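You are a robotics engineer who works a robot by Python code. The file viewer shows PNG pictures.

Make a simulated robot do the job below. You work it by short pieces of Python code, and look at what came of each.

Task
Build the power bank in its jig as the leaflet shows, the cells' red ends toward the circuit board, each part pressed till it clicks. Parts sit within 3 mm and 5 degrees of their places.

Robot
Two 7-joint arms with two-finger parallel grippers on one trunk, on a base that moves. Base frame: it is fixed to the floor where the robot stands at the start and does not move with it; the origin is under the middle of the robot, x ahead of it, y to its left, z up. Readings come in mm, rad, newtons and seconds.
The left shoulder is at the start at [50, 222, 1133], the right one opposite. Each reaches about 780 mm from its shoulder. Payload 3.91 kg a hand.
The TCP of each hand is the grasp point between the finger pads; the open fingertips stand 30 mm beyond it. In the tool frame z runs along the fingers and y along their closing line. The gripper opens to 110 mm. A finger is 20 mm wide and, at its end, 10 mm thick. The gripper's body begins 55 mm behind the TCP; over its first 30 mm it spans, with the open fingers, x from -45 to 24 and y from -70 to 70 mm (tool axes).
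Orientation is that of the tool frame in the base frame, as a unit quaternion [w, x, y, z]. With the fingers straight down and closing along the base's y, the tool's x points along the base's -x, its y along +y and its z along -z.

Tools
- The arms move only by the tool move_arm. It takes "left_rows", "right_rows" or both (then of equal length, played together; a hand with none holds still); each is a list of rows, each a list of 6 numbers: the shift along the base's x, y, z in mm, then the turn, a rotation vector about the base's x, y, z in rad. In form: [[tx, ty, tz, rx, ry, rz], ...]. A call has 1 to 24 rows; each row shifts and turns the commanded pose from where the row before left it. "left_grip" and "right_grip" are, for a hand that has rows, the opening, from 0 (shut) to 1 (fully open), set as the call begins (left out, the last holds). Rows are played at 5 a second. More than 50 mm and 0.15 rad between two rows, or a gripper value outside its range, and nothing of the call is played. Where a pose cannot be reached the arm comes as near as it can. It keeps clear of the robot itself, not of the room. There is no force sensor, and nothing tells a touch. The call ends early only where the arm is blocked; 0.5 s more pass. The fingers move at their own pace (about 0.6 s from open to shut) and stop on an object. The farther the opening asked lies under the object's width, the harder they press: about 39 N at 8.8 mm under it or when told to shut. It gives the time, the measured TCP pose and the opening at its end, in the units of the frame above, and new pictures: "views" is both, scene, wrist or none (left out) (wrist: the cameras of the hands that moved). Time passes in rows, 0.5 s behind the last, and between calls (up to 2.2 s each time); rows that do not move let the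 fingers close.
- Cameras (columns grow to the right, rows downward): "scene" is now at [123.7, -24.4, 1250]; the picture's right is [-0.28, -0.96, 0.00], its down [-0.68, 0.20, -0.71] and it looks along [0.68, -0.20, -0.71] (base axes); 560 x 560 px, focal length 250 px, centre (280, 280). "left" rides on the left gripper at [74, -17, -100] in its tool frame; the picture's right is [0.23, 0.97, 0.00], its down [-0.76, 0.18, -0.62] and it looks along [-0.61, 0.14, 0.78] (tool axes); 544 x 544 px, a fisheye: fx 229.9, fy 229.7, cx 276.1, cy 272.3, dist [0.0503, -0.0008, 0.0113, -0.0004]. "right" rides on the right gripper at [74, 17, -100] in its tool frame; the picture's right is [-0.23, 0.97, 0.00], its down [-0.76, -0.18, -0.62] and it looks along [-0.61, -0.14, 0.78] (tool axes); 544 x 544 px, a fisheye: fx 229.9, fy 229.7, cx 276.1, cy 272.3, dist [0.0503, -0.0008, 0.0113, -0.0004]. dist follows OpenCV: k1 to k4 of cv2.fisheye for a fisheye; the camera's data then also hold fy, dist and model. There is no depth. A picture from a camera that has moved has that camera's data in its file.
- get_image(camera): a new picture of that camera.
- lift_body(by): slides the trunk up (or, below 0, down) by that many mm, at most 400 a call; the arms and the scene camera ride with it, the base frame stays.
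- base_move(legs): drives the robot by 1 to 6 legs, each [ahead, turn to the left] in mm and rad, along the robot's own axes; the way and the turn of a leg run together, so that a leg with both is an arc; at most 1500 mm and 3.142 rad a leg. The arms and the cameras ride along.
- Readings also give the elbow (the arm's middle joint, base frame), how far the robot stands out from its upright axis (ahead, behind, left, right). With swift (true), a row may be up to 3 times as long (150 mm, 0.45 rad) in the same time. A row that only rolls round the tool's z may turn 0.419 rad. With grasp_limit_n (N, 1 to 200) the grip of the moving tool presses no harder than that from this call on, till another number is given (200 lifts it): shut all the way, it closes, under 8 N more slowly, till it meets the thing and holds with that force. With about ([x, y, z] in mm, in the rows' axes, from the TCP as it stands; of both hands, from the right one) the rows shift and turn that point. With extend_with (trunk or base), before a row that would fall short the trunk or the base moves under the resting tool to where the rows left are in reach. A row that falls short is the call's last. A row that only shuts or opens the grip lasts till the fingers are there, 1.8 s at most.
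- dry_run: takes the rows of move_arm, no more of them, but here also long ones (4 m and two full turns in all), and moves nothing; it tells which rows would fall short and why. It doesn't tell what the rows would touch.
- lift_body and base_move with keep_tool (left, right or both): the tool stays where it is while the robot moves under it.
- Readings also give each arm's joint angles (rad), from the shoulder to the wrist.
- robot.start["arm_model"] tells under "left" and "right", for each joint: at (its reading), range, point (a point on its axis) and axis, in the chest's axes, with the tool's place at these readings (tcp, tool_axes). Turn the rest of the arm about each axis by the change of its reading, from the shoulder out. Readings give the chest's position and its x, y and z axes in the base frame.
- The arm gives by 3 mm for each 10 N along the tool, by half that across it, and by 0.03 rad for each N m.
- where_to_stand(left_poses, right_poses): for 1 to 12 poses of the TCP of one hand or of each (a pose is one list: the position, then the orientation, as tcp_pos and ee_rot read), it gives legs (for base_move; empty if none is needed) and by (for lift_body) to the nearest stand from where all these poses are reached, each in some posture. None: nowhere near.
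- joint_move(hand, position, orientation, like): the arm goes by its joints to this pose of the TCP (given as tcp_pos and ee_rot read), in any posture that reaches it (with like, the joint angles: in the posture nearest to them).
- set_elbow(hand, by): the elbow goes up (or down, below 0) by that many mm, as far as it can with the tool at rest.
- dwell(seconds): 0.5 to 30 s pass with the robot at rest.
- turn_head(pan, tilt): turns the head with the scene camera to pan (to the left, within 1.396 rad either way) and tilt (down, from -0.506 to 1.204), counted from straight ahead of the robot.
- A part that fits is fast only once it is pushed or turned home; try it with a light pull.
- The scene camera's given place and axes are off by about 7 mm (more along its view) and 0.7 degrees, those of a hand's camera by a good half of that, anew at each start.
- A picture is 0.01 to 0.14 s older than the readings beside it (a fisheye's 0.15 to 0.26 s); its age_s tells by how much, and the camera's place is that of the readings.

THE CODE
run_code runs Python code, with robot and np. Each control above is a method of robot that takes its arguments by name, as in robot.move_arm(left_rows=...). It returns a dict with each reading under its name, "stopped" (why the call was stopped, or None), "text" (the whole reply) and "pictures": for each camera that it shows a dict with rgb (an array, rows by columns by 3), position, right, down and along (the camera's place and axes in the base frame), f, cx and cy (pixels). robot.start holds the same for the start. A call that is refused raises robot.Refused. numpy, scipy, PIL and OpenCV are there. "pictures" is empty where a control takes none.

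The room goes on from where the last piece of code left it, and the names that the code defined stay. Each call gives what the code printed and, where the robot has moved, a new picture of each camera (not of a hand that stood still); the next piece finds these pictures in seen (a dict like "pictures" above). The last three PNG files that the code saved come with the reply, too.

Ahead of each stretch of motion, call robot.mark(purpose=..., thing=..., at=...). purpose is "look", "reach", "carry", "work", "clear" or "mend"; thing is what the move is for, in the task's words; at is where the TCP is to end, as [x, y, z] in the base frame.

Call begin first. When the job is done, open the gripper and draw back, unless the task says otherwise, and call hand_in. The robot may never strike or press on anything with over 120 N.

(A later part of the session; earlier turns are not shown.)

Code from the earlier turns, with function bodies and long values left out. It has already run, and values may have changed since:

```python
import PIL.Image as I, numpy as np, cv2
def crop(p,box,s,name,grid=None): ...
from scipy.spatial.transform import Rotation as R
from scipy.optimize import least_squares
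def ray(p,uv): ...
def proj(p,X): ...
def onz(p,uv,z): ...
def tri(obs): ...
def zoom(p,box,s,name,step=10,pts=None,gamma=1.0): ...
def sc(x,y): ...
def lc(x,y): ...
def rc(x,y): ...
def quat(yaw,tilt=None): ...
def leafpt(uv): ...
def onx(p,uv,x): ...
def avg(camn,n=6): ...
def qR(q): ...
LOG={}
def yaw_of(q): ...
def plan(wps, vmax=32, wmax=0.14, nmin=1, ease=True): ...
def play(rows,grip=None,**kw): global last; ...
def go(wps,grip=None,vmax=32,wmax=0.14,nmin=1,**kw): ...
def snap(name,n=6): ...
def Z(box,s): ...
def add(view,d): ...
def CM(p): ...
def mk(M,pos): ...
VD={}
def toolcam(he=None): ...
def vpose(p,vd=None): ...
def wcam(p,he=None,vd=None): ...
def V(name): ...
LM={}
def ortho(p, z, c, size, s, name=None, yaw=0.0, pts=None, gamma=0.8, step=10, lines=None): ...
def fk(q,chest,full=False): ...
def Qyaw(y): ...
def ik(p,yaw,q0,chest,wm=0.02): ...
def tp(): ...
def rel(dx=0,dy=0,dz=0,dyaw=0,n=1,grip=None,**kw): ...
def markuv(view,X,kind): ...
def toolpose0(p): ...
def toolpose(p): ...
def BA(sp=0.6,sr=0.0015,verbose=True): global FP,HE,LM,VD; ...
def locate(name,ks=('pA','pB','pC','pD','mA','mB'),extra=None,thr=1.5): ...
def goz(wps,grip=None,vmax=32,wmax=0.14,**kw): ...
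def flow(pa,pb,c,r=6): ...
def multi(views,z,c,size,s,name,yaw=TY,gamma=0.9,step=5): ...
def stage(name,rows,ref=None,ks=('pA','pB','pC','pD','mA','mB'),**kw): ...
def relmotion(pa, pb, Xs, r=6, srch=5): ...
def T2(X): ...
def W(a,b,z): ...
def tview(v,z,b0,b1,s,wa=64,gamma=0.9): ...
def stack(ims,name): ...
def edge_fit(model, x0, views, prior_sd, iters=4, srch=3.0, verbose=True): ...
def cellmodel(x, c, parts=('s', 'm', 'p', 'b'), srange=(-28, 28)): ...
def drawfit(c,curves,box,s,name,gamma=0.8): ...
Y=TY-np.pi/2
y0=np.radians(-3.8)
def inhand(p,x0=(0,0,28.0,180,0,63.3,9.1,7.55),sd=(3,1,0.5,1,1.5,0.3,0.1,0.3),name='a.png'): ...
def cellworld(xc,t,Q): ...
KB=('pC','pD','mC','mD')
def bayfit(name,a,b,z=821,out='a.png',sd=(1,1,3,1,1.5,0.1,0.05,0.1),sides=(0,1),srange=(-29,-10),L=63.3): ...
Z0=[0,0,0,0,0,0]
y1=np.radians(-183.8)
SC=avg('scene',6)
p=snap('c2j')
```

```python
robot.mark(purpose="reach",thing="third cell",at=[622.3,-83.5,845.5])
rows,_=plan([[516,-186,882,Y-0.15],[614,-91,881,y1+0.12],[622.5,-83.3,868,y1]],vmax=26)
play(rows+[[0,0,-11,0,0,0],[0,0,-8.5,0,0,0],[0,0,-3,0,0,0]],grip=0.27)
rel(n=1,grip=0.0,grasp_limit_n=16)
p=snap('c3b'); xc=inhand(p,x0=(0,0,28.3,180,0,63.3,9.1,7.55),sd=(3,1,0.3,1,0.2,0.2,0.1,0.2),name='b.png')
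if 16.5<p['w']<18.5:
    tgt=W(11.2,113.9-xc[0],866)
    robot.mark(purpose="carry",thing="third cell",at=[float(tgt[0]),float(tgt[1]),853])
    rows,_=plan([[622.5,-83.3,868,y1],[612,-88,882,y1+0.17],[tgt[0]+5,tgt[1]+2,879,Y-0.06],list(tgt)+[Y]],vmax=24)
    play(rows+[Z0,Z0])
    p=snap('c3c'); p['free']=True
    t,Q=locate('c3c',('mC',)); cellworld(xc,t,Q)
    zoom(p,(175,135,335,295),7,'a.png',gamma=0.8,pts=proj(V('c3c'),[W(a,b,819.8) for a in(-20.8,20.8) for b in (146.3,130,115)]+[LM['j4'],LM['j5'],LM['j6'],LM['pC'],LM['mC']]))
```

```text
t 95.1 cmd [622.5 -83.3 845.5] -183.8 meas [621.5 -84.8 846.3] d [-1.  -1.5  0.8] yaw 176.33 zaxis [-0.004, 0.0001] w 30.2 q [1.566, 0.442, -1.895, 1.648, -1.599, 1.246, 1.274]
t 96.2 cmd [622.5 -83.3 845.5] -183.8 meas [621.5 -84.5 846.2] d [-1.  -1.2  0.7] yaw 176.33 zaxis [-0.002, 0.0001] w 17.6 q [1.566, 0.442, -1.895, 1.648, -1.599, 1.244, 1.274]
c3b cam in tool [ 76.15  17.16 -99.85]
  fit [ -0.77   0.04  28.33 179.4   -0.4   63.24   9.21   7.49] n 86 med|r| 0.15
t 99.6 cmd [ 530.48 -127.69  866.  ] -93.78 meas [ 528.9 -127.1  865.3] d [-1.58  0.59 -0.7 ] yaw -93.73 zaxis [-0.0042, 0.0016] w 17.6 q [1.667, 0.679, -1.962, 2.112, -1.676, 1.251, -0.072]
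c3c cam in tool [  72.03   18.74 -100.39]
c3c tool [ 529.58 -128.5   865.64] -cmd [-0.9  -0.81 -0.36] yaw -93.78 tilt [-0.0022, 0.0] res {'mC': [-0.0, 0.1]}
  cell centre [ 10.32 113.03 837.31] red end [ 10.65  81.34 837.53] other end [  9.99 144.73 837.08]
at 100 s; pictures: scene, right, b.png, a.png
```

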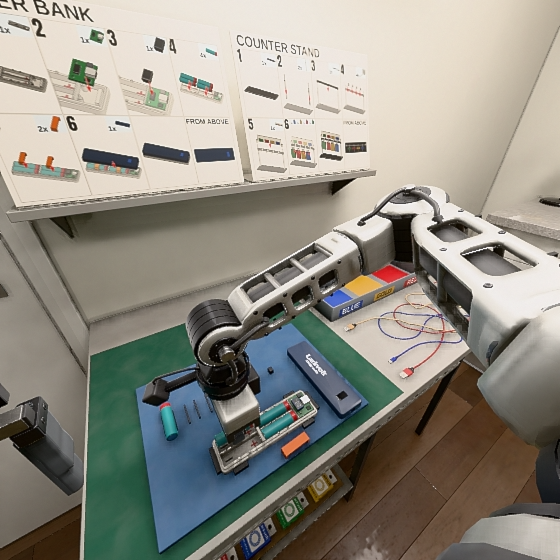

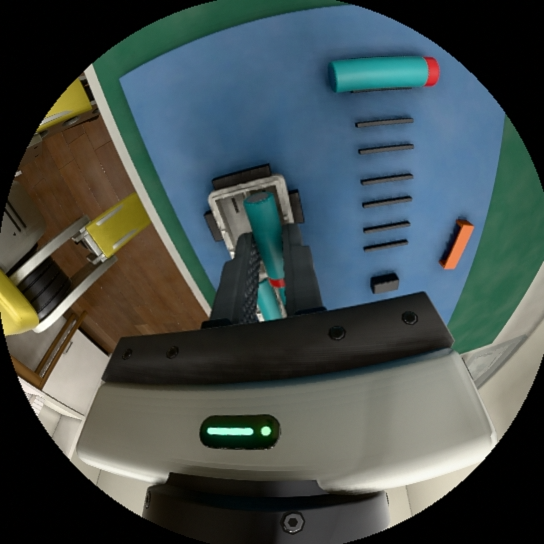

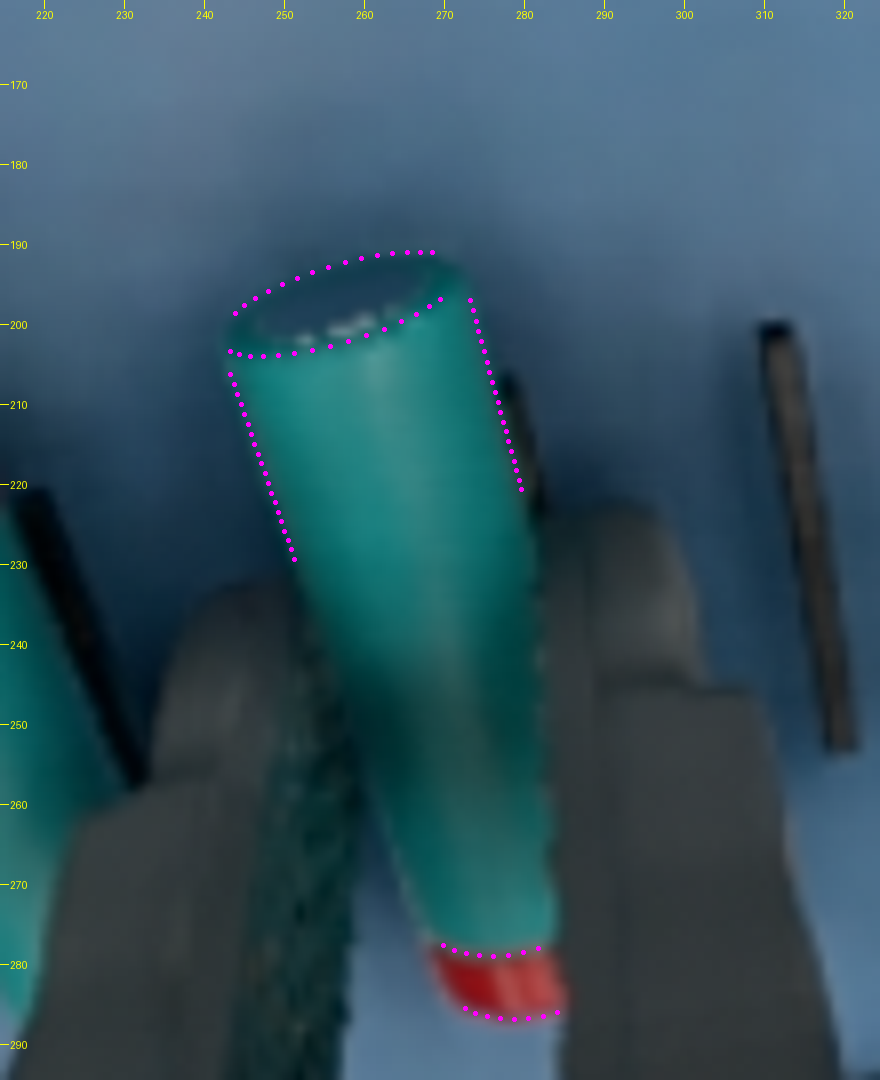

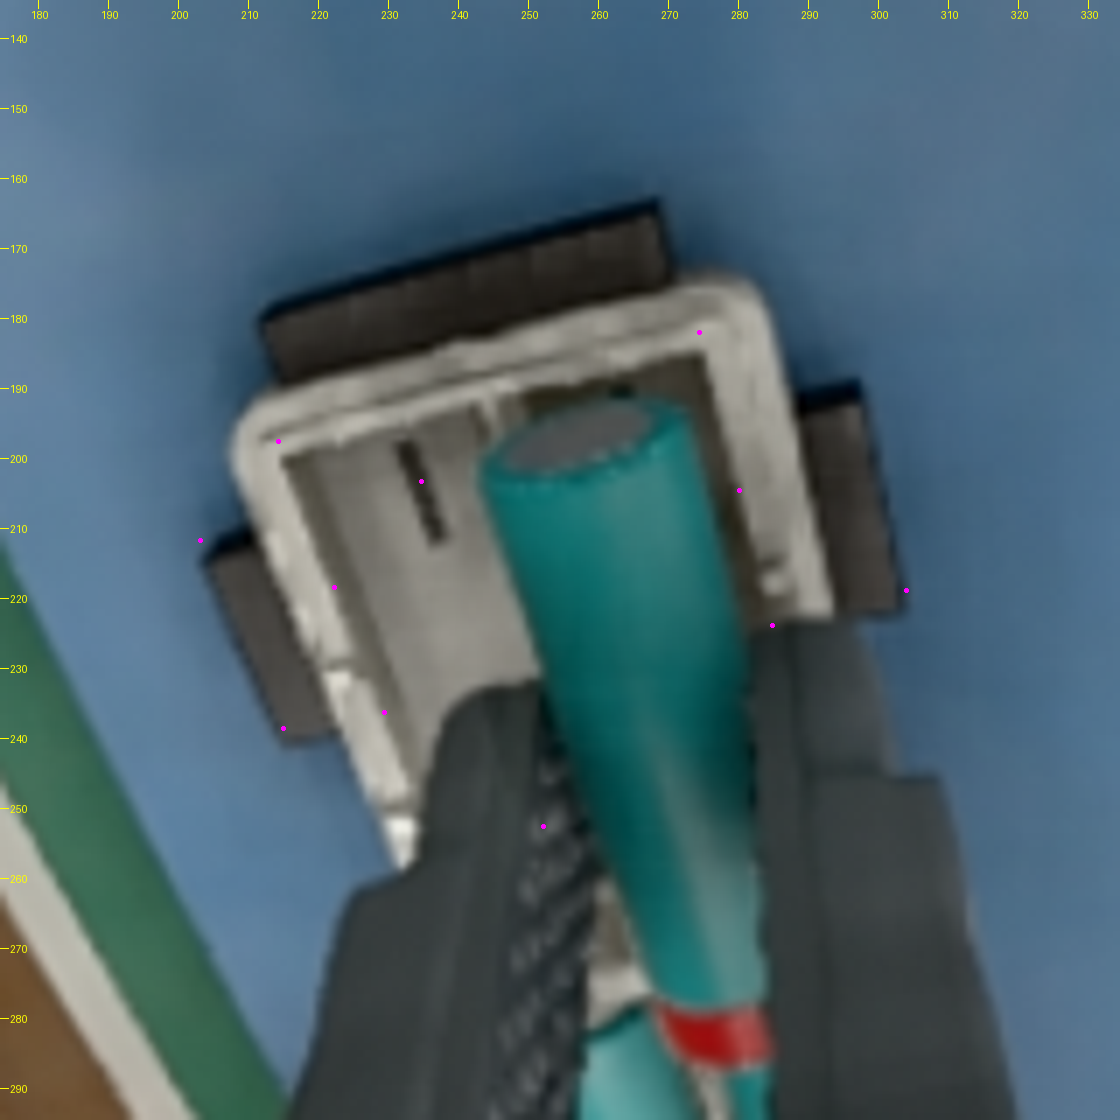

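```python
def pnp(name,pairs,sp=0.8):
    p=LOG[name]; base=toolpose(p); tc=toolcam()
    X=np.array([a for a,b in pairs]); U=np.array([b for a,b in pairs])
    def res(vd):
        t=base[0]+vd[:3]; Q=R.from_rotvec(vd[3:]).as_matrix()@base[1]
        return np.r_[(proj(tc,(X-t)@Q)-U).ravel()/0.35,vd[:3]/sp,vd[3:]/0.0015]
    s=least_squares(res,np.zeros(6),loss='soft_l1',x_scale='jac'); VD[name]=s.x
    t,Q=vpose(p,s.x); print(name,'tool',t,'tray',T2(t),'-cmd',t-p['cmd'],'yaw',np.degrees(np.arctan2(-Q[0,1],Q[1,1])).round(2),'res',(res(s.x)[:-6]*0.35).reshape(-1,2).round(1).tolist()); return t,Q
a=Z((175,135),7)
t,Q=pnp('c3c',[(LM['mC'],a(421,494)),(LM['j4'],a(200,560)),(LM['j5'],a(284,747)),(LM['j6'],a(905,613))])
cellworld(xc,t,Q)
for z in (819.8,823.3): print([T2(x).tolist() for x in onz(V('c3c'),[a(282,458),a(703,352),a(500,398)],z)])
stack([tview('c3c',819.8,70,165,12,wa=70),tview('c2j',819.8,70,165,12,wa=56)],'c.png')
```

```text
c3c tool [ 530.22 -126.81  864.87] tray [ 10.88 115.53 864.87] -cmd [-0.26  0.88 -1.13] yaw -93.78 res [[-0.1, 0.9], [0.1, -0.1], [-0.1, -0.1], [0.1, -0.5]]
  cell centre [ 10.85 114.76 836.53] red end [ 11.19  83.07 836.75] other end [ 10.52 146.46 836.32]
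[[-20.24, 146.53, 819.8], [21.26, 146.32, 819.8], [1.91, 146.61, 819.8]]
[[-18.99, 147.57, 823.3], [21.52, 147.37, 823.3], [2.63, 147.65, 823.3]]
at 100 s; pictures: c.png
```

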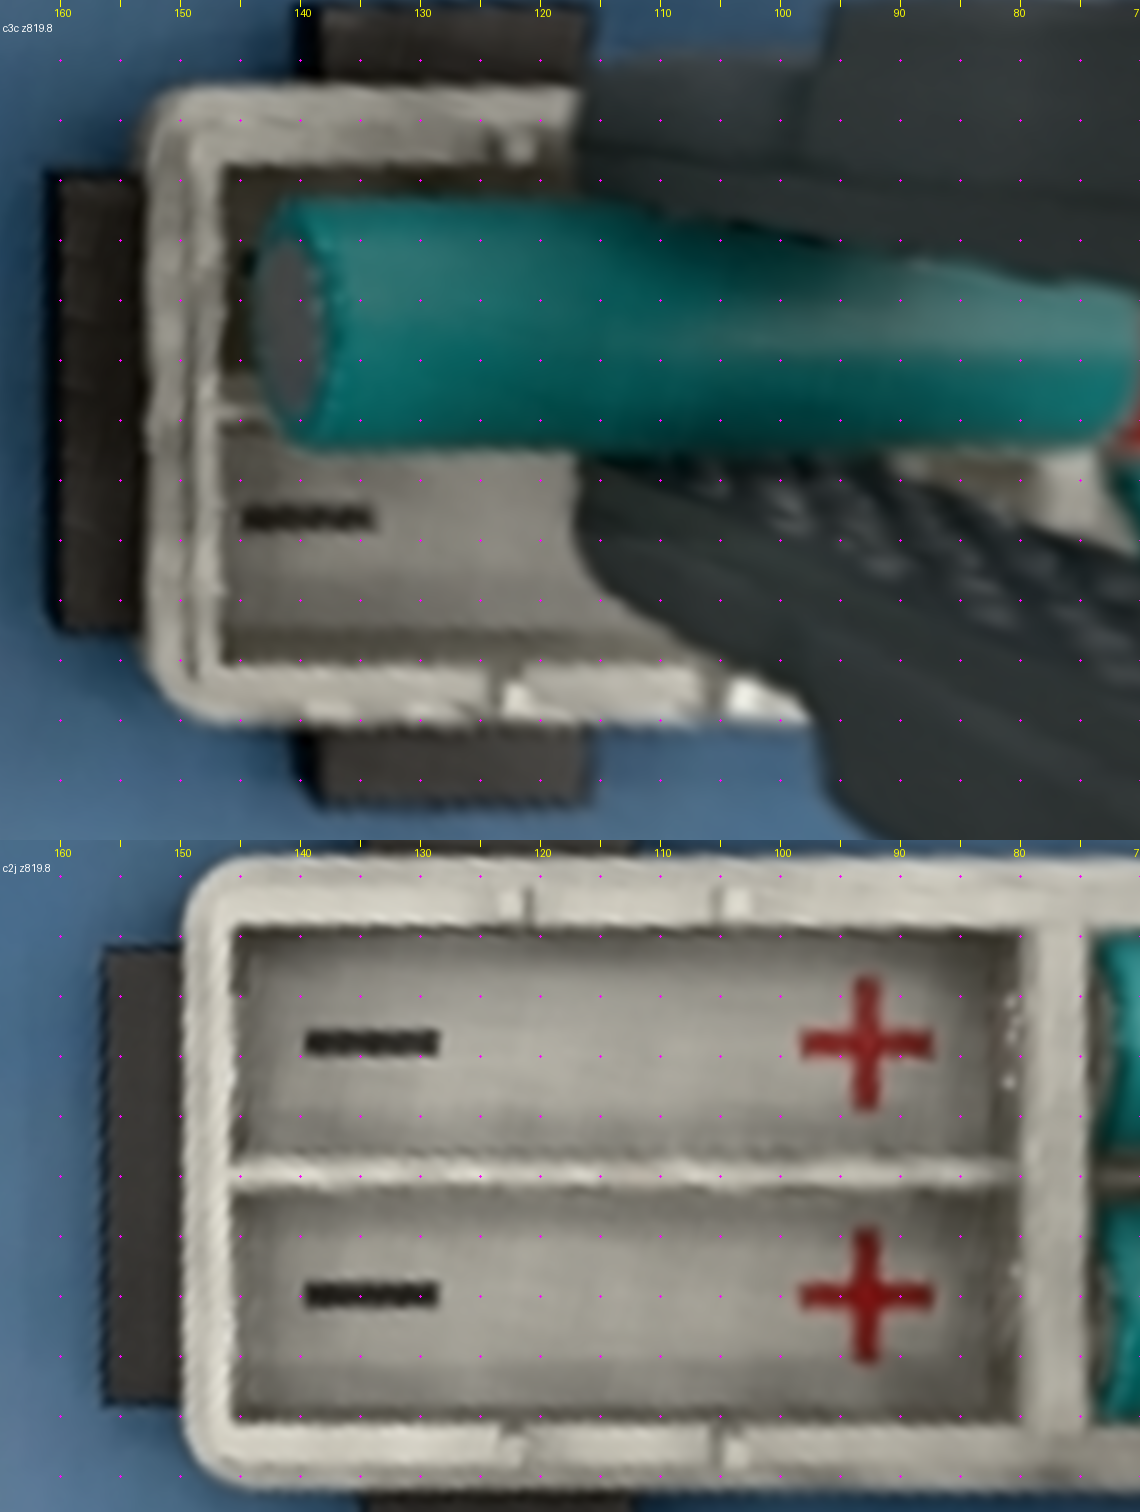

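```python
play([[0.7,-0.7,-2,0,0,0],[0,0,-2.3,0,0,0],[0,0,-1.7,0,0,0],Z0,Z0])
p=snap('c3d'); p['free']=True
END=np.array([LM['j4'],LM['j5'],LM['j6'],W(-20.24,146.4,819.8),W(21.26,146.4,819.8),W(-20,160,813.7),W(19.5,160,813.7)])
def track(a_,b_,Xs=END):
    d,rot,e=relmotion(LOG[a_],LOG[b_],Xs,r=5,srch=7)
    ta,Qa=vpose(LOG[a_],VD[a_]); Qb=R.from_rotvec(np.radians(rot)).as_matrix()@Qa; tb=ta+Qa[:,2]*35+d-Qb[:,2]*35
    t0,Q0=toolpose(LOG[b_]); VD[b_]=np.r_[tb-t0,R.from_matrix(Qb@Q0.T).as_rotvec()]
    print(b_,'moved',d,'rot',rot,'res',round(e,2),'tool',tb,'-cmd',tb-LOG[b_]['cmd']); return tb,Qb
t,Q=track('c3c','c3d'); cellworld(xc,t,Q)
zoom(p,(195,150,315,295),7,'a.png',gamma=0.8,pts=proj(V('c3d'),END))
```

```text
t 100.7 cmd [ 531.18 -128.39  860.  ] -93.78 meas [ 530.  -128.4  858.5] d [-1.18 -0.01 -1.5 ] yaw -93.81 zaxis [-0.0043, -0.0013] w 17.6 q [1.655, 0.677, -1.967, 2.103, -1.688, 1.244, -0.073]
c3d cam in tool [  73.2    19.05 -100.69]
c3d moved [ 1.53 -1.05 -5.3 ] rot [-0.01  0.12 -0.08] res 0.08 tool [ 531.83 -127.86  859.57] -cmd [ 0.64  0.53 -0.43]
  cell centre [ 12.47 113.82 831.24] red end [ 12.76  82.12 831.46] other end [ 12.18 145.52 831.01]
at 101 s; pictures: scene, right, a.png
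```

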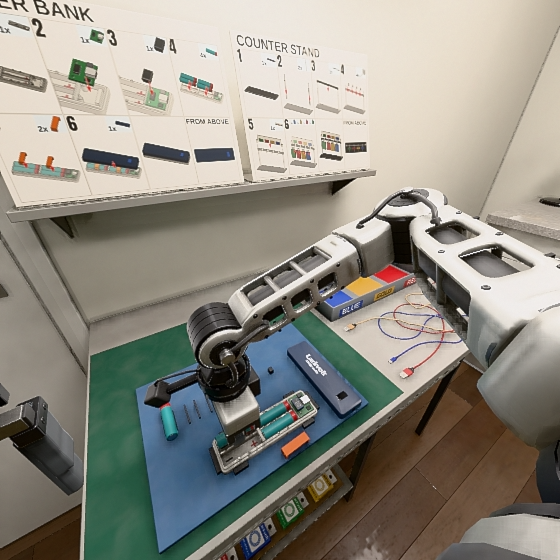

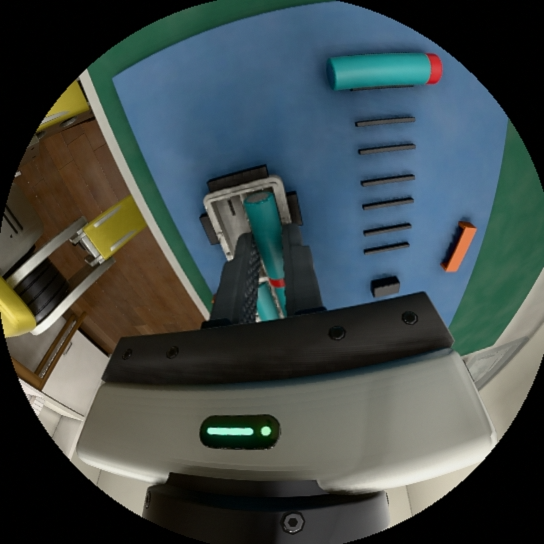

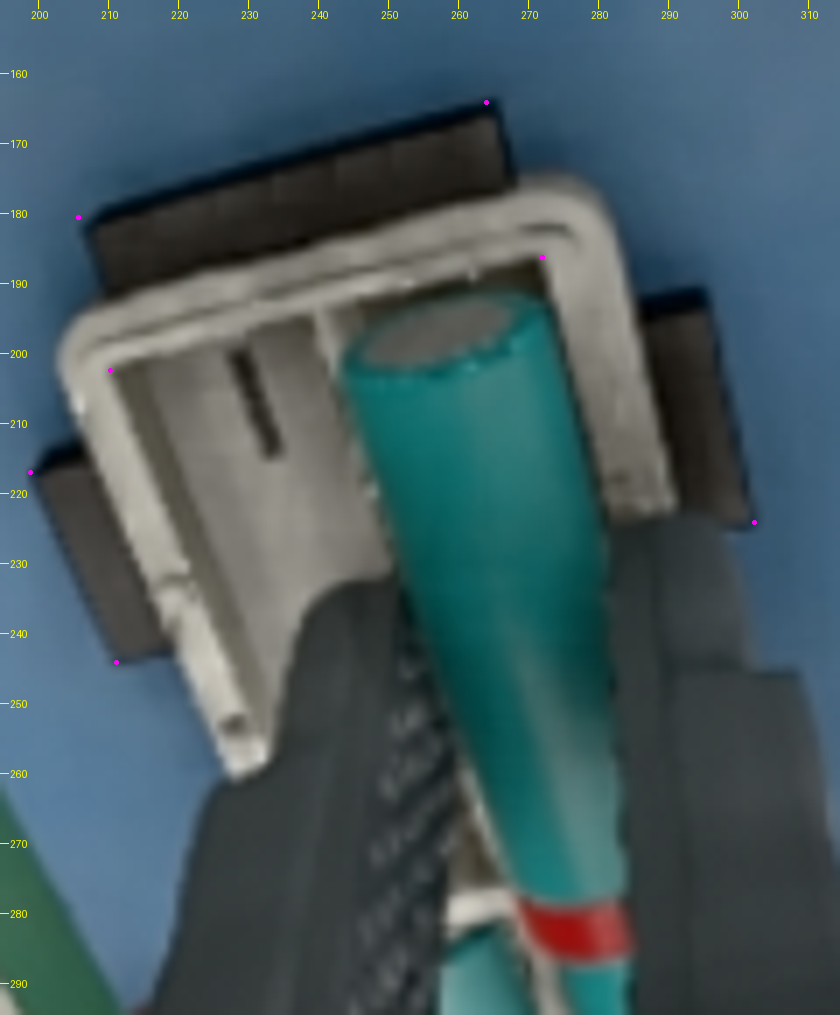

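```python
play([[-0.65,0.1,-2,0,0,0],[0,0,-2.3,0,0,0],[0,0,-2.2,0,0,0],Z0])
p=snap('c3e')
t,Q=track('c3d','c3e'); cc=cellworld(xc,t,Q)
zoom(p,(195,150,315,295),7,'a.png',gamma=0.8,pts=proj(V('c3e'),END))
if cc[2]<825.6:
    play([Z0,Z0,[0,0,7,0,0,0],[0,0,7,0,0,0],Z0,Z0],grip=0.24)
    p=snap('c3f'); p['free']=True; track('c3c','c3f')
    x=bayfit('c3f',11.7,113.9,z=824.4,sd=(1,0.5,2,1,1.5,0.1,0.05,0.1),out='b.png')
```

```text
t 101.8 cmd [ 530.53 -128.29  853.5 ] -93.78 meas [ 528.9 -128.9  852.8] d [-1.63 -0.61 -0.7 ] yaw -93.81 zaxis [-0.0015, -0.0014] w 17.6 q [1.642, 0.677, -1.974, 2.103, -1.709, 1.234, -0.065]
c3e cam in tool [  72.5    17.77 -102.23]
c3e moved [-0.88  0.65 -5.06] rot [-0.22 -0.31  0.02] res 0.05 tool [ 530.75 -127.08  854.5 ] -cmd [0.22 1.21 1.  ]
  cell centre [ 11.5  114.43 826.17] red end [ 11.8   82.73 826.51] other end [ 11.21 146.12 825.84]
at 102 s; pictures: scene, right, a.png
```

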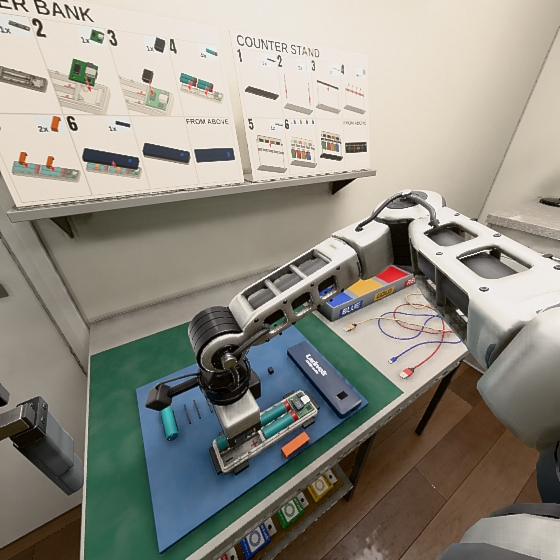

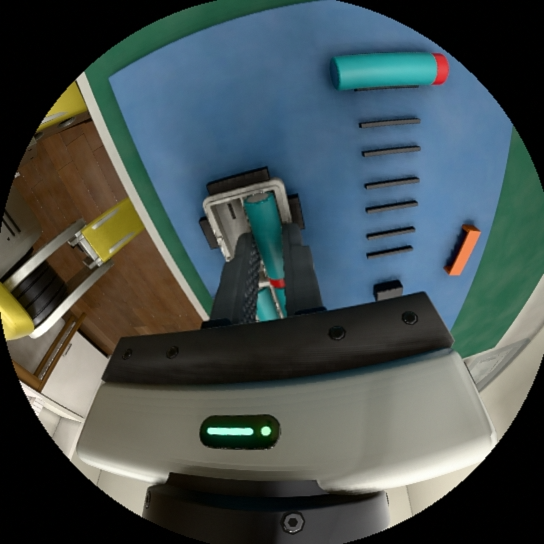

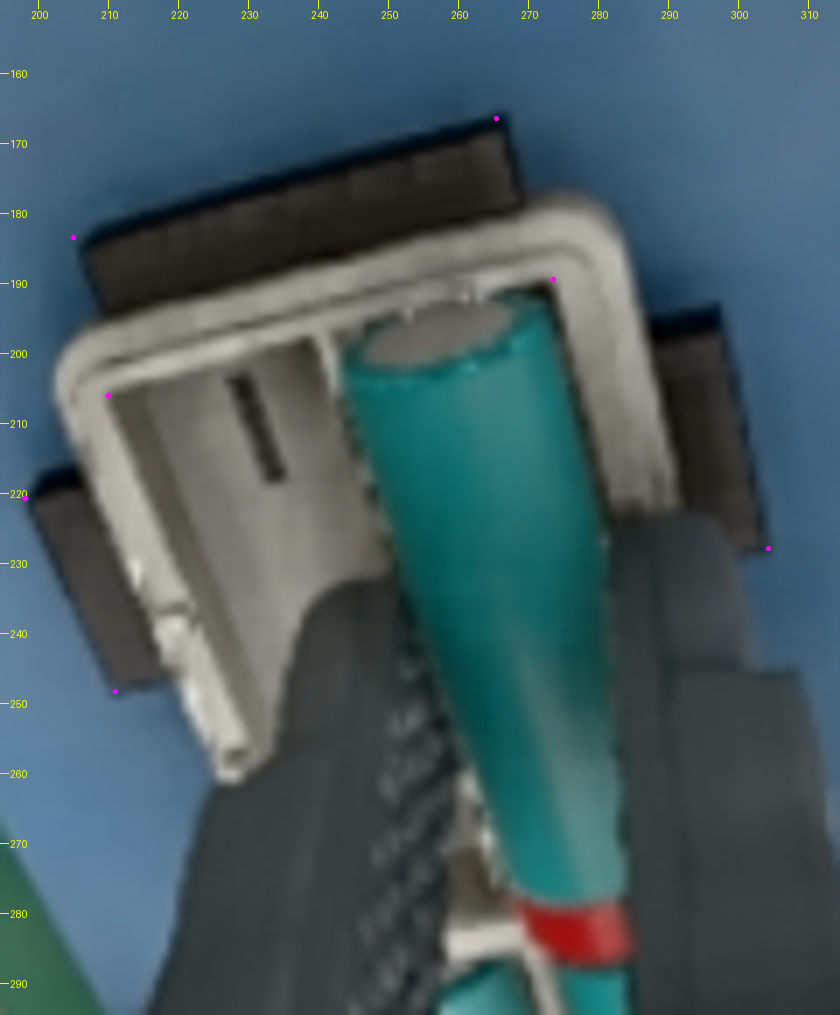

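```python
play([[0,0,-1.0,0,0,0]])
play([Z0,Z0,[0,0,7,0,0,0],[0,0,8,0,0,0],Z0,Z0],grip=0.24)
p=snap('c3f'); p['free']=True; track('c3c','c3f')
x=bayfit('c3f',11.7,113.9,z=824.4,sd=(1,0.5,2,1,1.5,0.1,0.05,0.1),out='b.png')
```

```text
t 102.3 cmd [ 530.53 -128.29  852.5 ] -93.78 meas [ 529.4 -127.1  853.5] d [-1.13  1.19  1.  ] yaw -93.81 zaxis [-0.0015, -0.0014] w 17.6 q [1.641, 0.675, -1.974, 2.101, -1.709, 1.234, -0.065]
t 104.1 cmd [ 530.53 -128.29  867.5 ] -93.78 meas [ 528.7 -127.6  868.2] d [-1.83  0.69  0.7 ] yaw -93.81 zaxis [-0.0015, -0.0014] w 26.1 q [1.667, 0.684, -1.953, 2.117, -1.677, 1.258, -0.068]
c3f cam in tool [ 72.45  18.38 -99.73]
c3f moved [ 0.67 -0.45  2.37] rot [-0.48 -0.03 -0.11] res 0.12 tool [ 530.87 -126.97  867.23] -cmd [ 0.33  1.33 -0.27]
  fit [ 531.32 -128.38  825.65  -93.46    1.88   63.31    9.58    8.69] n 77 med|r| 0.13
  in tray [ 12.08 114.04 825.65] yaw 0.32 pitch 1.88
at 104 s; pictures: scene, right, b.png
```

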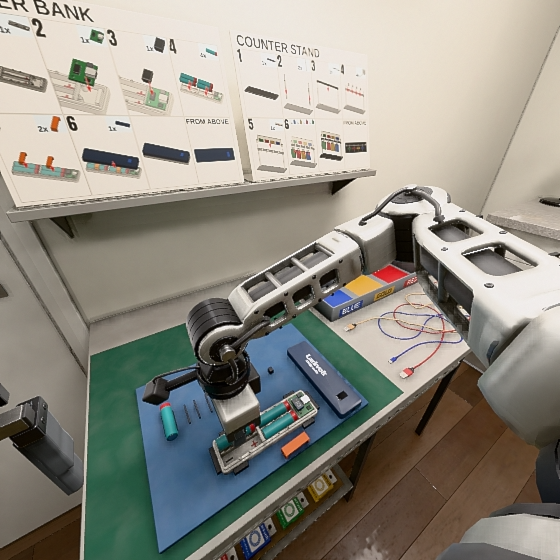

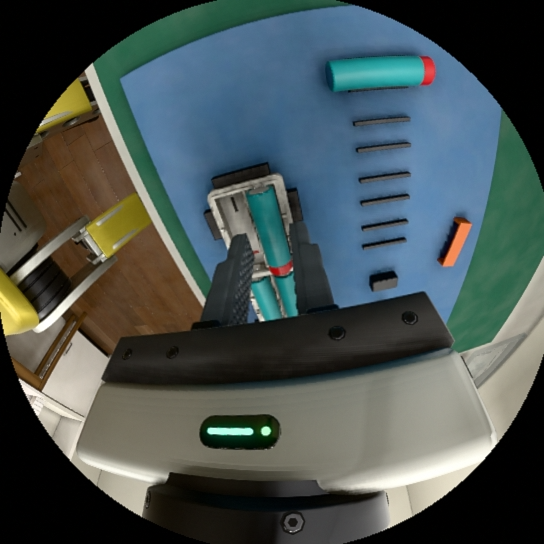

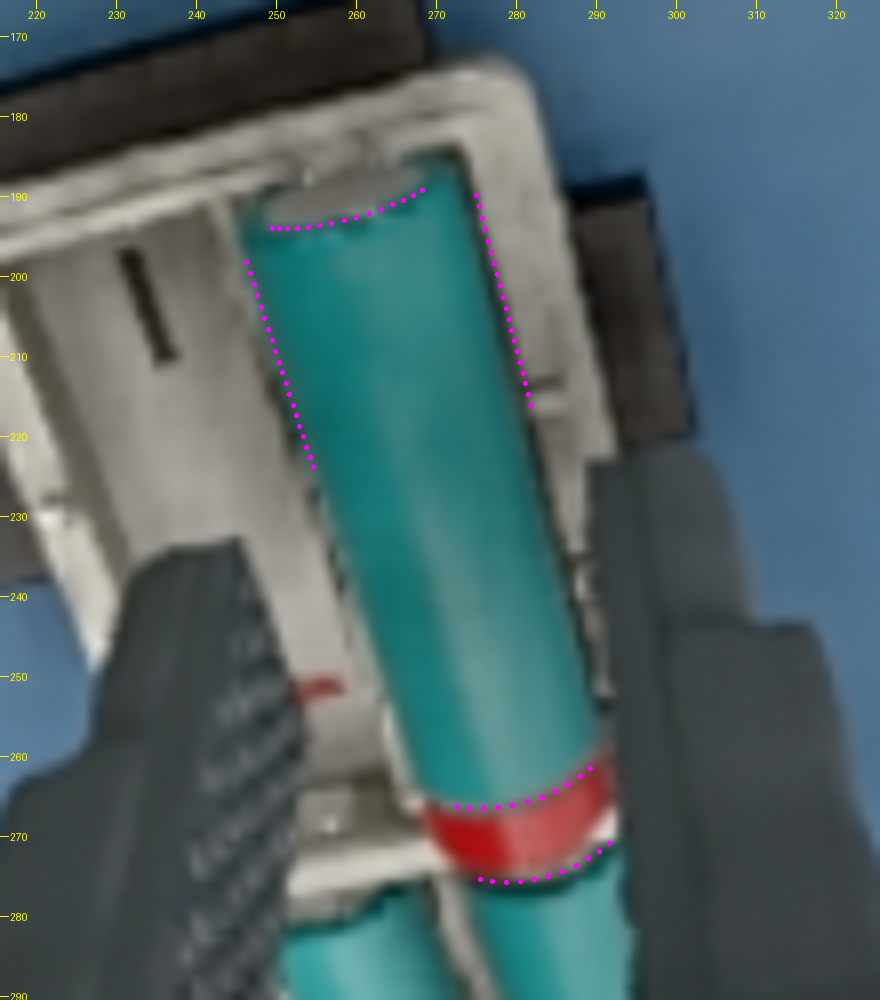

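```python
robot.mark(purpose="work",thing="third cell",at=[530.5,-128.3,857.5])
play([[0,0,0.5,0,0,0],[0,0,-2,0,0,0],[0,0,-3,0,0,0],[0,0,-2.5,0,0,0],Z0],grip=0.0)
p=snap('c3g',4); track('c3d','c3g')
for nm,dz in (('c3h',-2.5),('c3i',-2),('c3j',-5)):
    play([[0,0,dz/2,0,0,0],[0,0,dz/2,0,0,0],Z0]); p=snap(nm,4); track('c3e',nm)
zoom(p,(195,150,315,295),7,'a.png',gamma=0.8)
```

```text
t 106.5 cmd [ 530.53 -128.29  860.5 ] -93.78 meas [ 529.8 -127.5  863.8] d [-0.73  0.79  3.3 ] yaw -93.81 zaxis [0.0014, -0.0015] w 0.0 q [1.656, 0.681, -1.958, 2.112, -1.689, 1.251, -0.068]
c3g cam in tool [  71.8    17.81 -100.07]
c3g moved [ -0.56  -2.28 -10.23] rot [ 4.41  8.81 -0.47] res 0.74 tool [ 536.61 -132.85  848.79] -cmd [  6.08  -4.55 -11.71]
t 107.2 cmd [ 530.53 -128.29  858.  ] -93.78 meas [ 530.  -127.7  860. ] d [-0.53  0.59  2.  ] yaw -93.81 zaxis [0.0015, 0.0014] w 0.0 q [1.653, 0.682, -1.96, 2.11, -1.695, 1.248, -0.068]
c3h cam in tool [  72.8    18.05 -101.17]
c3h moved [ 0.6  -0.44  4.39] rot [ 2.04  2.46 -0.11] res 0.18 tool [ 532.85 -128.77  858.84] -cmd [ 2.32 -0.48  0.84]
t 107.9 cmd [ 530.53 -128.29  856.  ] -93.78 meas [ 529.4 -126.9  859.9] d [-1.13  1.39  3.9 ] yaw -93.81 zaxis [0.0014, -0.0015] w 0.0 q [1.648, 0.679, -1.962, 2.107, -1.698, 1.246, -0.068]
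c3i cam in tool [ 71.82  19.61 -99.97]
c3i moved [ 0.58 -0.17  4.66] rot [ 0.34  0.72 -0.19] res 0.11 tool [ 531.77 -127.46  859.16] -cmd [1.23 0.83 3.16]
t 108.6 cmd [ 530.53 -128.29  851.  ] -93.78 meas [ 529.6 -128.2  857.4] d [-0.93  0.09  6.4 ] yaw -93.81 zaxis [0.0071, 0.0012] w 0.0 q [1.644, 0.679, -1.962, 2.108, -1.707, 1.244, -0.063]
c3j cam in tool [  73.64   17.47 -101.56]
c3j moved [ 0.65 -0.15  3.27] rot [ 0.95  0.79 -0.24] res 0.11 tool [ 531.89 -127.81  857.77] -cmd [1.36 0.48 6.77]
at 109 s; pictures: scene, right, a.png
```

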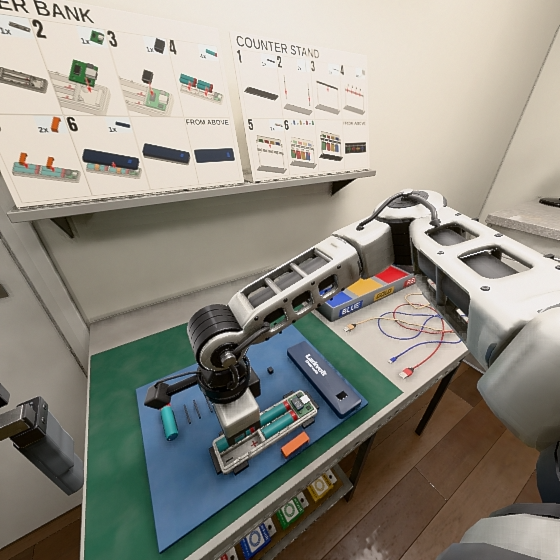

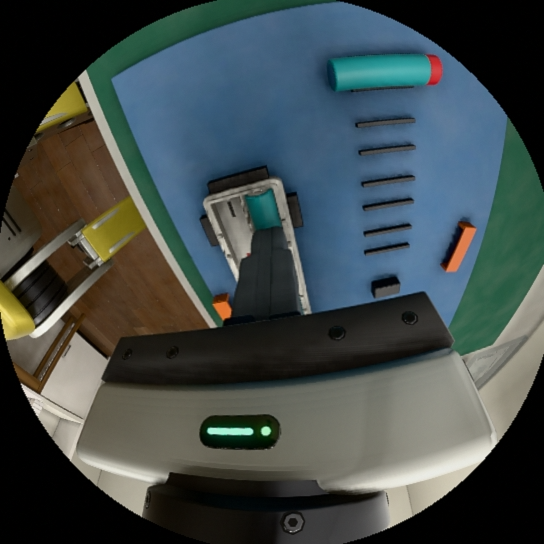

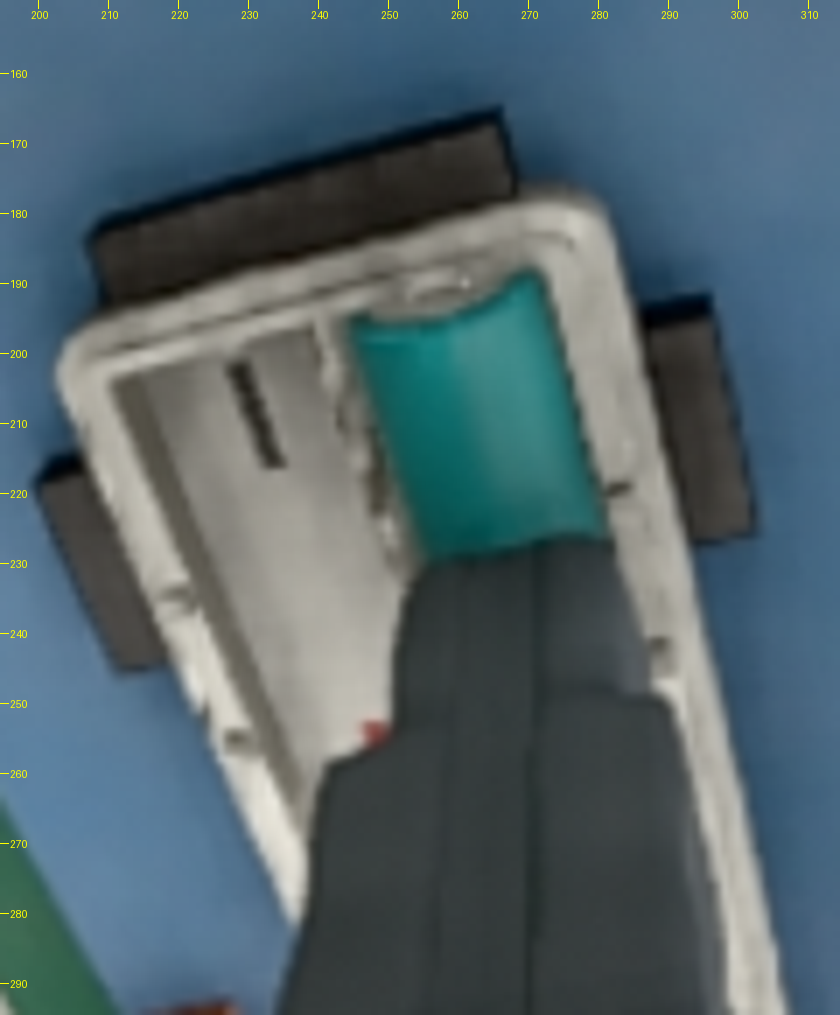

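```python
robot.mark(purpose="reach",thing="fourth cell",at=[623.9,-43.7,845.5])
play([[0,0,7,0,0,0],[0,0,10,0,0,0]])
rows,_=plan([[542,-118,880,Y+0.15],[616,-51,881,y0-0.12],[623.9,-43.7,868,y0]],vmax=26)
play(rows+[[0,0,-11,0,0,0],[0,0,-8.5,0,0,0],[0,0,-3,0,0,0]],grip=0.27)
rel(n=1,grip=0.0,grasp_limit_n=16)
p=snap('c4b'); xc=inhand(p,x0=(0,0,28.3,180,0,63.3,9.1,7.55),sd=(3,1,0.3,1,0.2,0.2,0.1,0.2),name='b.png')
if 16.5<p['w']<18.5:
    tgt=W(-11.2+0.2,113.9-xc[0]-0.6,866)
    robot.mark(purpose="carry",thing="fourth cell",at=[float(tgt[0]),float(tgt[1]),858.5])
    rows,_=plan([[623.9,-43.7,868,y0],[612,-52,882,y0-0.17],[tgt[0]+5,tgt[1]+3,881,Y+0.06],list(tgt+[0,0,4])+[Y]],vmax=24)
    play(rows+[[0,0,-3,0,0,0],[0,0,-2,0,0,0],Z0,Z0])
    p=snap('c4c'); p['free']=True
    zoom(p,(205,135,365,295),7,'a.png',gamma=0.8,pts=proj(V('c4c'),END))
```

```text
t 109.4 cmd [ 530.53 -128.29  868.  ] -93.78 meas [ 527.9 -127.2  867.2] d [-2.63  1.09 -0.8 ] yaw -93.81 zaxis [0.0, 0.0] w 0.0 q [1.663, 0.686, -1.946, 2.119, -1.677, 1.265, -0.068]
t 113.0 cmd [623.9 -43.7 845.5] -3.8 meas [622.2 -43.4 845.9] d [-1.7  0.3  0.4] yaw -3.9 zaxis [-0.002, 0.0001] w 29.9 q [1.55, 0.318, -1.89, 1.566, -1.588, 1.246, -1.819]
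t 114.1 cmd [623.9 -43.7 845.5] -3.8 meas [622.1 -42.9 846. ] d [-1.8  0.8  0.5] yaw -3.9 zaxis [-0.0019, 0.0021] w 17.2 q [1.55, 0.318, -1.888, 1.566, -1.588, 1.246, -1.819]
c4b cam in tool [  71.97   14.85 -100.72]
  fit [ -0.95   0.08  28.32 179.33  -0.11  63.24   9.23   7.57] n 86 med|r| 0.09
t 117.8 cmd [ 508.3  -126.65  865.  ] -93.78 meas [ 506.9 -126.8  864.5] d [-1.4  -0.15 -0.5 ] yaw -93.97 zaxis [0.0014, -0.0015] w 17.2 q [1.644, 0.7, -1.943, 2.203, -1.721, 1.278, 0.009]
c4c cam in tool [  72.88   16.63 -100.28]
at 118 s; pictures: scene, right, b.png, a.png
```

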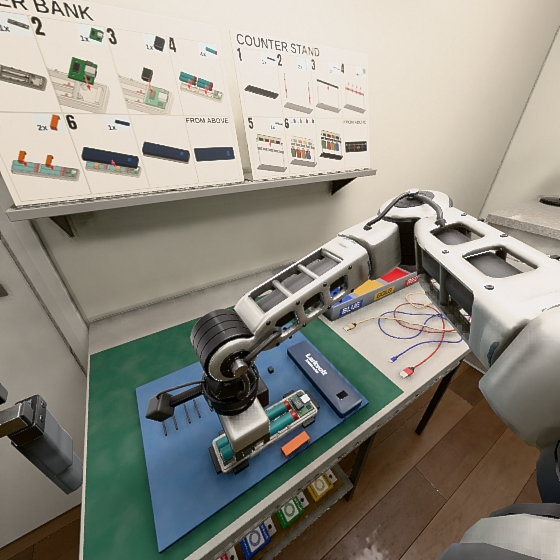

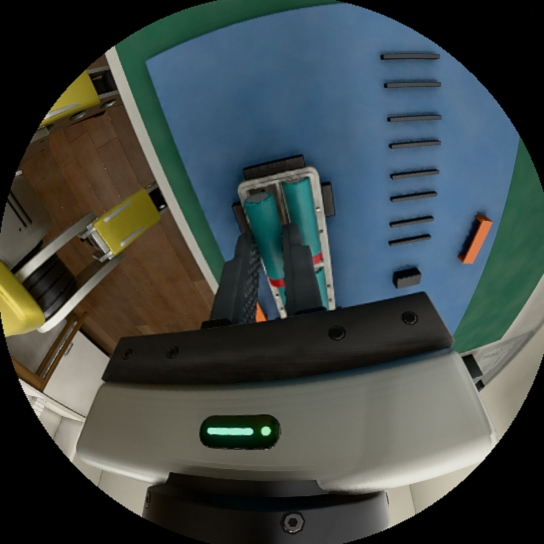

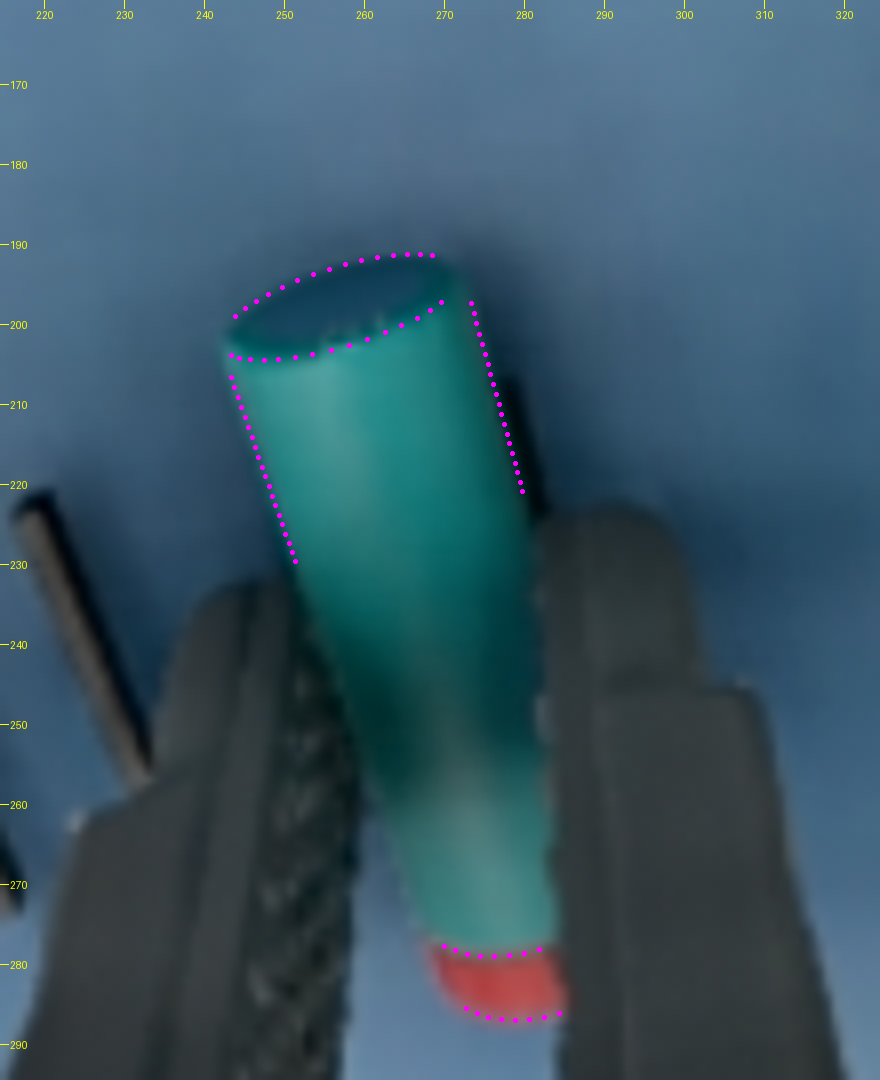

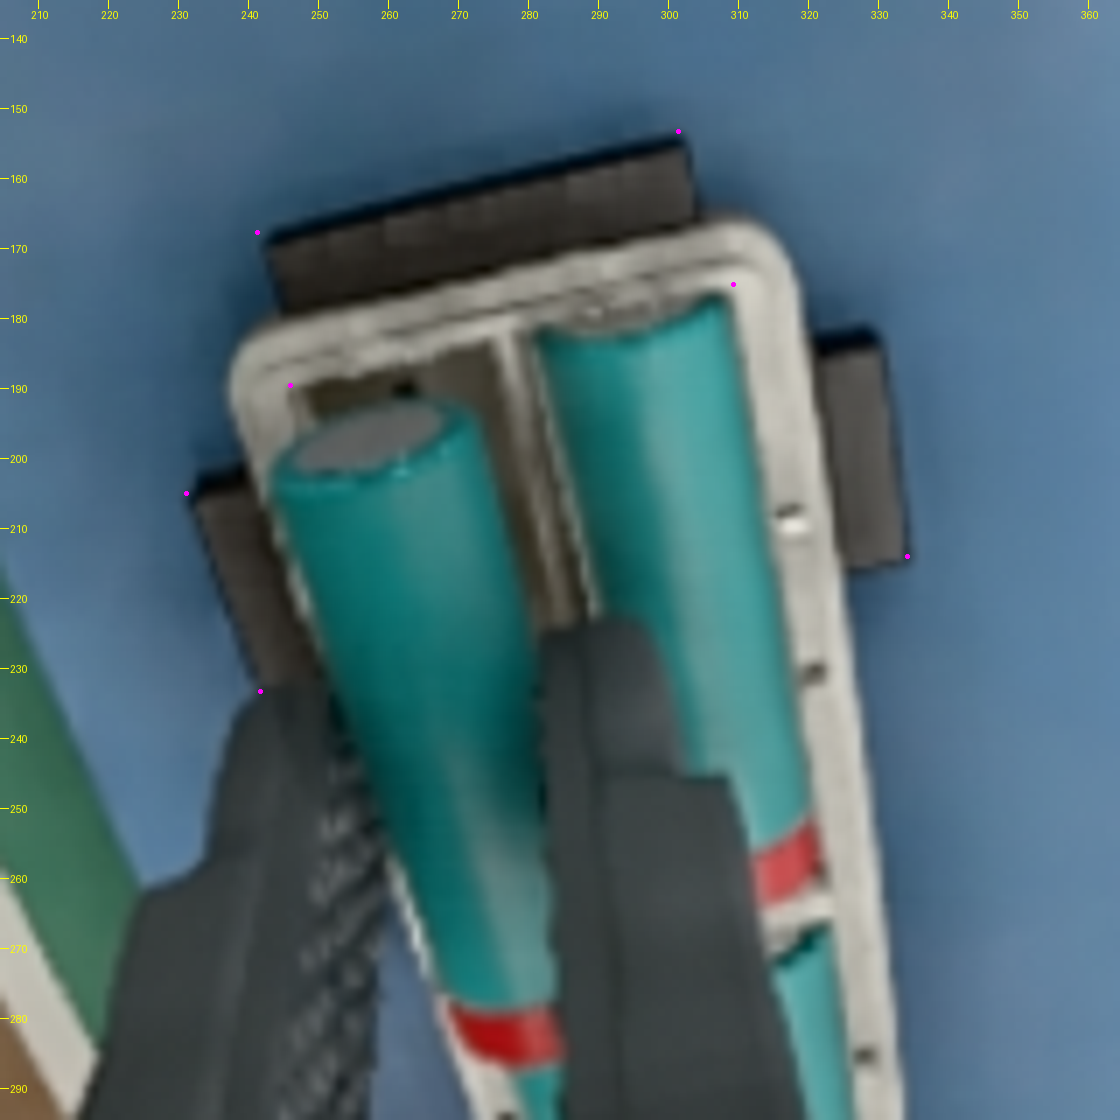

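```python
a0=Z((175,135),7); a=Z((205,135),7)
JE=onz(V('c3c'),[a0(258,323),a0(662,212)],813.7); print([T2(x) for x in JE])
t,Q=pnp('c4c',[(LM['j4'],a(188,503)),(LM['j6'],a(911,563)),(JE[0],a(264,247)),(JE[1],a(686,145))])
cellworld(xc,t,Q)
print([T2(x).tolist() for x in onz(V('c4c'),[a(291,388),a(729,291),a(440,350)],819.8)])
stack([tview('c4c',819.8,70,165,12,wa=70)],'c.png')
```

```text
[array([-19.8 , 158.66, 813.7 ]), array([ 20.36, 158.72, 813.7 ])]
c4c tool [ 507.33 -126.54  863.69] tray [-11.98 114.3  863.69] -cmd [-0.97  0.11 -1.31] yaw -93.94 res [[-0.3, -0.7], [-0.2, -0.3], [0.0, 0.3], [0.8, 0.3]]
  cell centre [-11.89 113.31 835.37] red end [-11.61  81.61 835.47] other end [-12.17 145.01 835.27]
[[-20.11, 146.62, 819.8], [20.7, 146.3, 819.8], [-5.92, 146.7, 819.8]]
at 118 s; pictures: c.png
```

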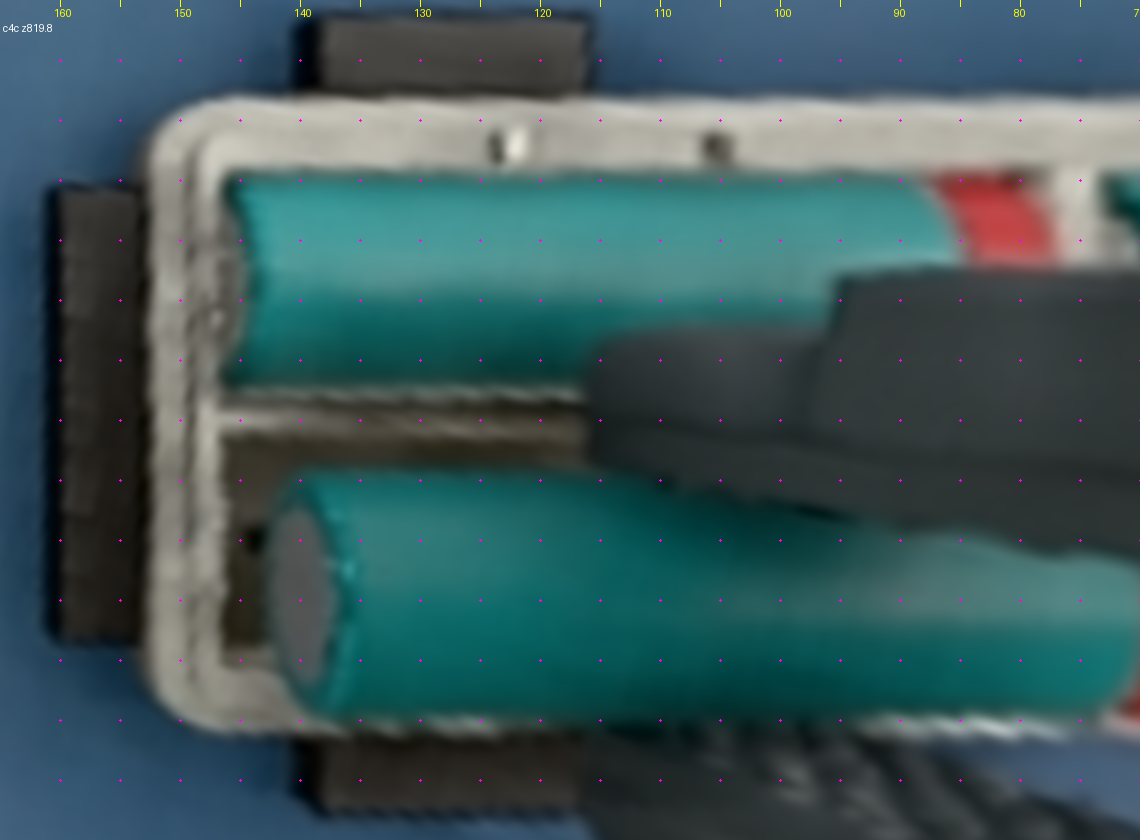

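```python
play([[0.9,0.7,-2,0,0,0],[0,0,-2.3,0,0,0],[0,0,-1.7,0,0,0],Z0,Z0])
p=snap('c4d'); p['free']=True
END2=np.array([LM['j4'],LM['j6'],JE[0],JE[1],W(20.7,146.4,819.8),W(22.5,122.3,821),W(22.5,104.5,821),W(34,138,813.7)])
t,Q=track('c4c','c4d',END2); cc=cellworld(xc,t,Q)
zoom(p,(215,145,345,295),7,'a.png',gamma=0.8,pts=proj(V('c4d'),END2))
```

```text
t 118.9 cmd [ 509.2  -125.95  859.  ] -93.78 meas [ 507.6 -126.5  859.3] d [-1.6  -0.55  0.3 ] yaw -93.97 zaxis [-0.0001, -0.0028] w 17.2 q [1.632, 0.693, -1.948, 2.19, -1.733, 1.271, 0.009]
c4d cam in tool [ 73.62  17.73 -99.81]
c4d moved [ 0.98  1.43 -5.09] rot [ 0.05 -0.24  0.16] res 0.15 tool [ 508.17 -125.14  858.6 ] -cmd [-1.03  0.81 -0.4 ]
  cell centre [-11.02 114.8  830.27] red end [-10.66  83.1  830.33] other end [-11.39 146.49 830.21]
at 119 s; pictures: scene, right, a.png
```

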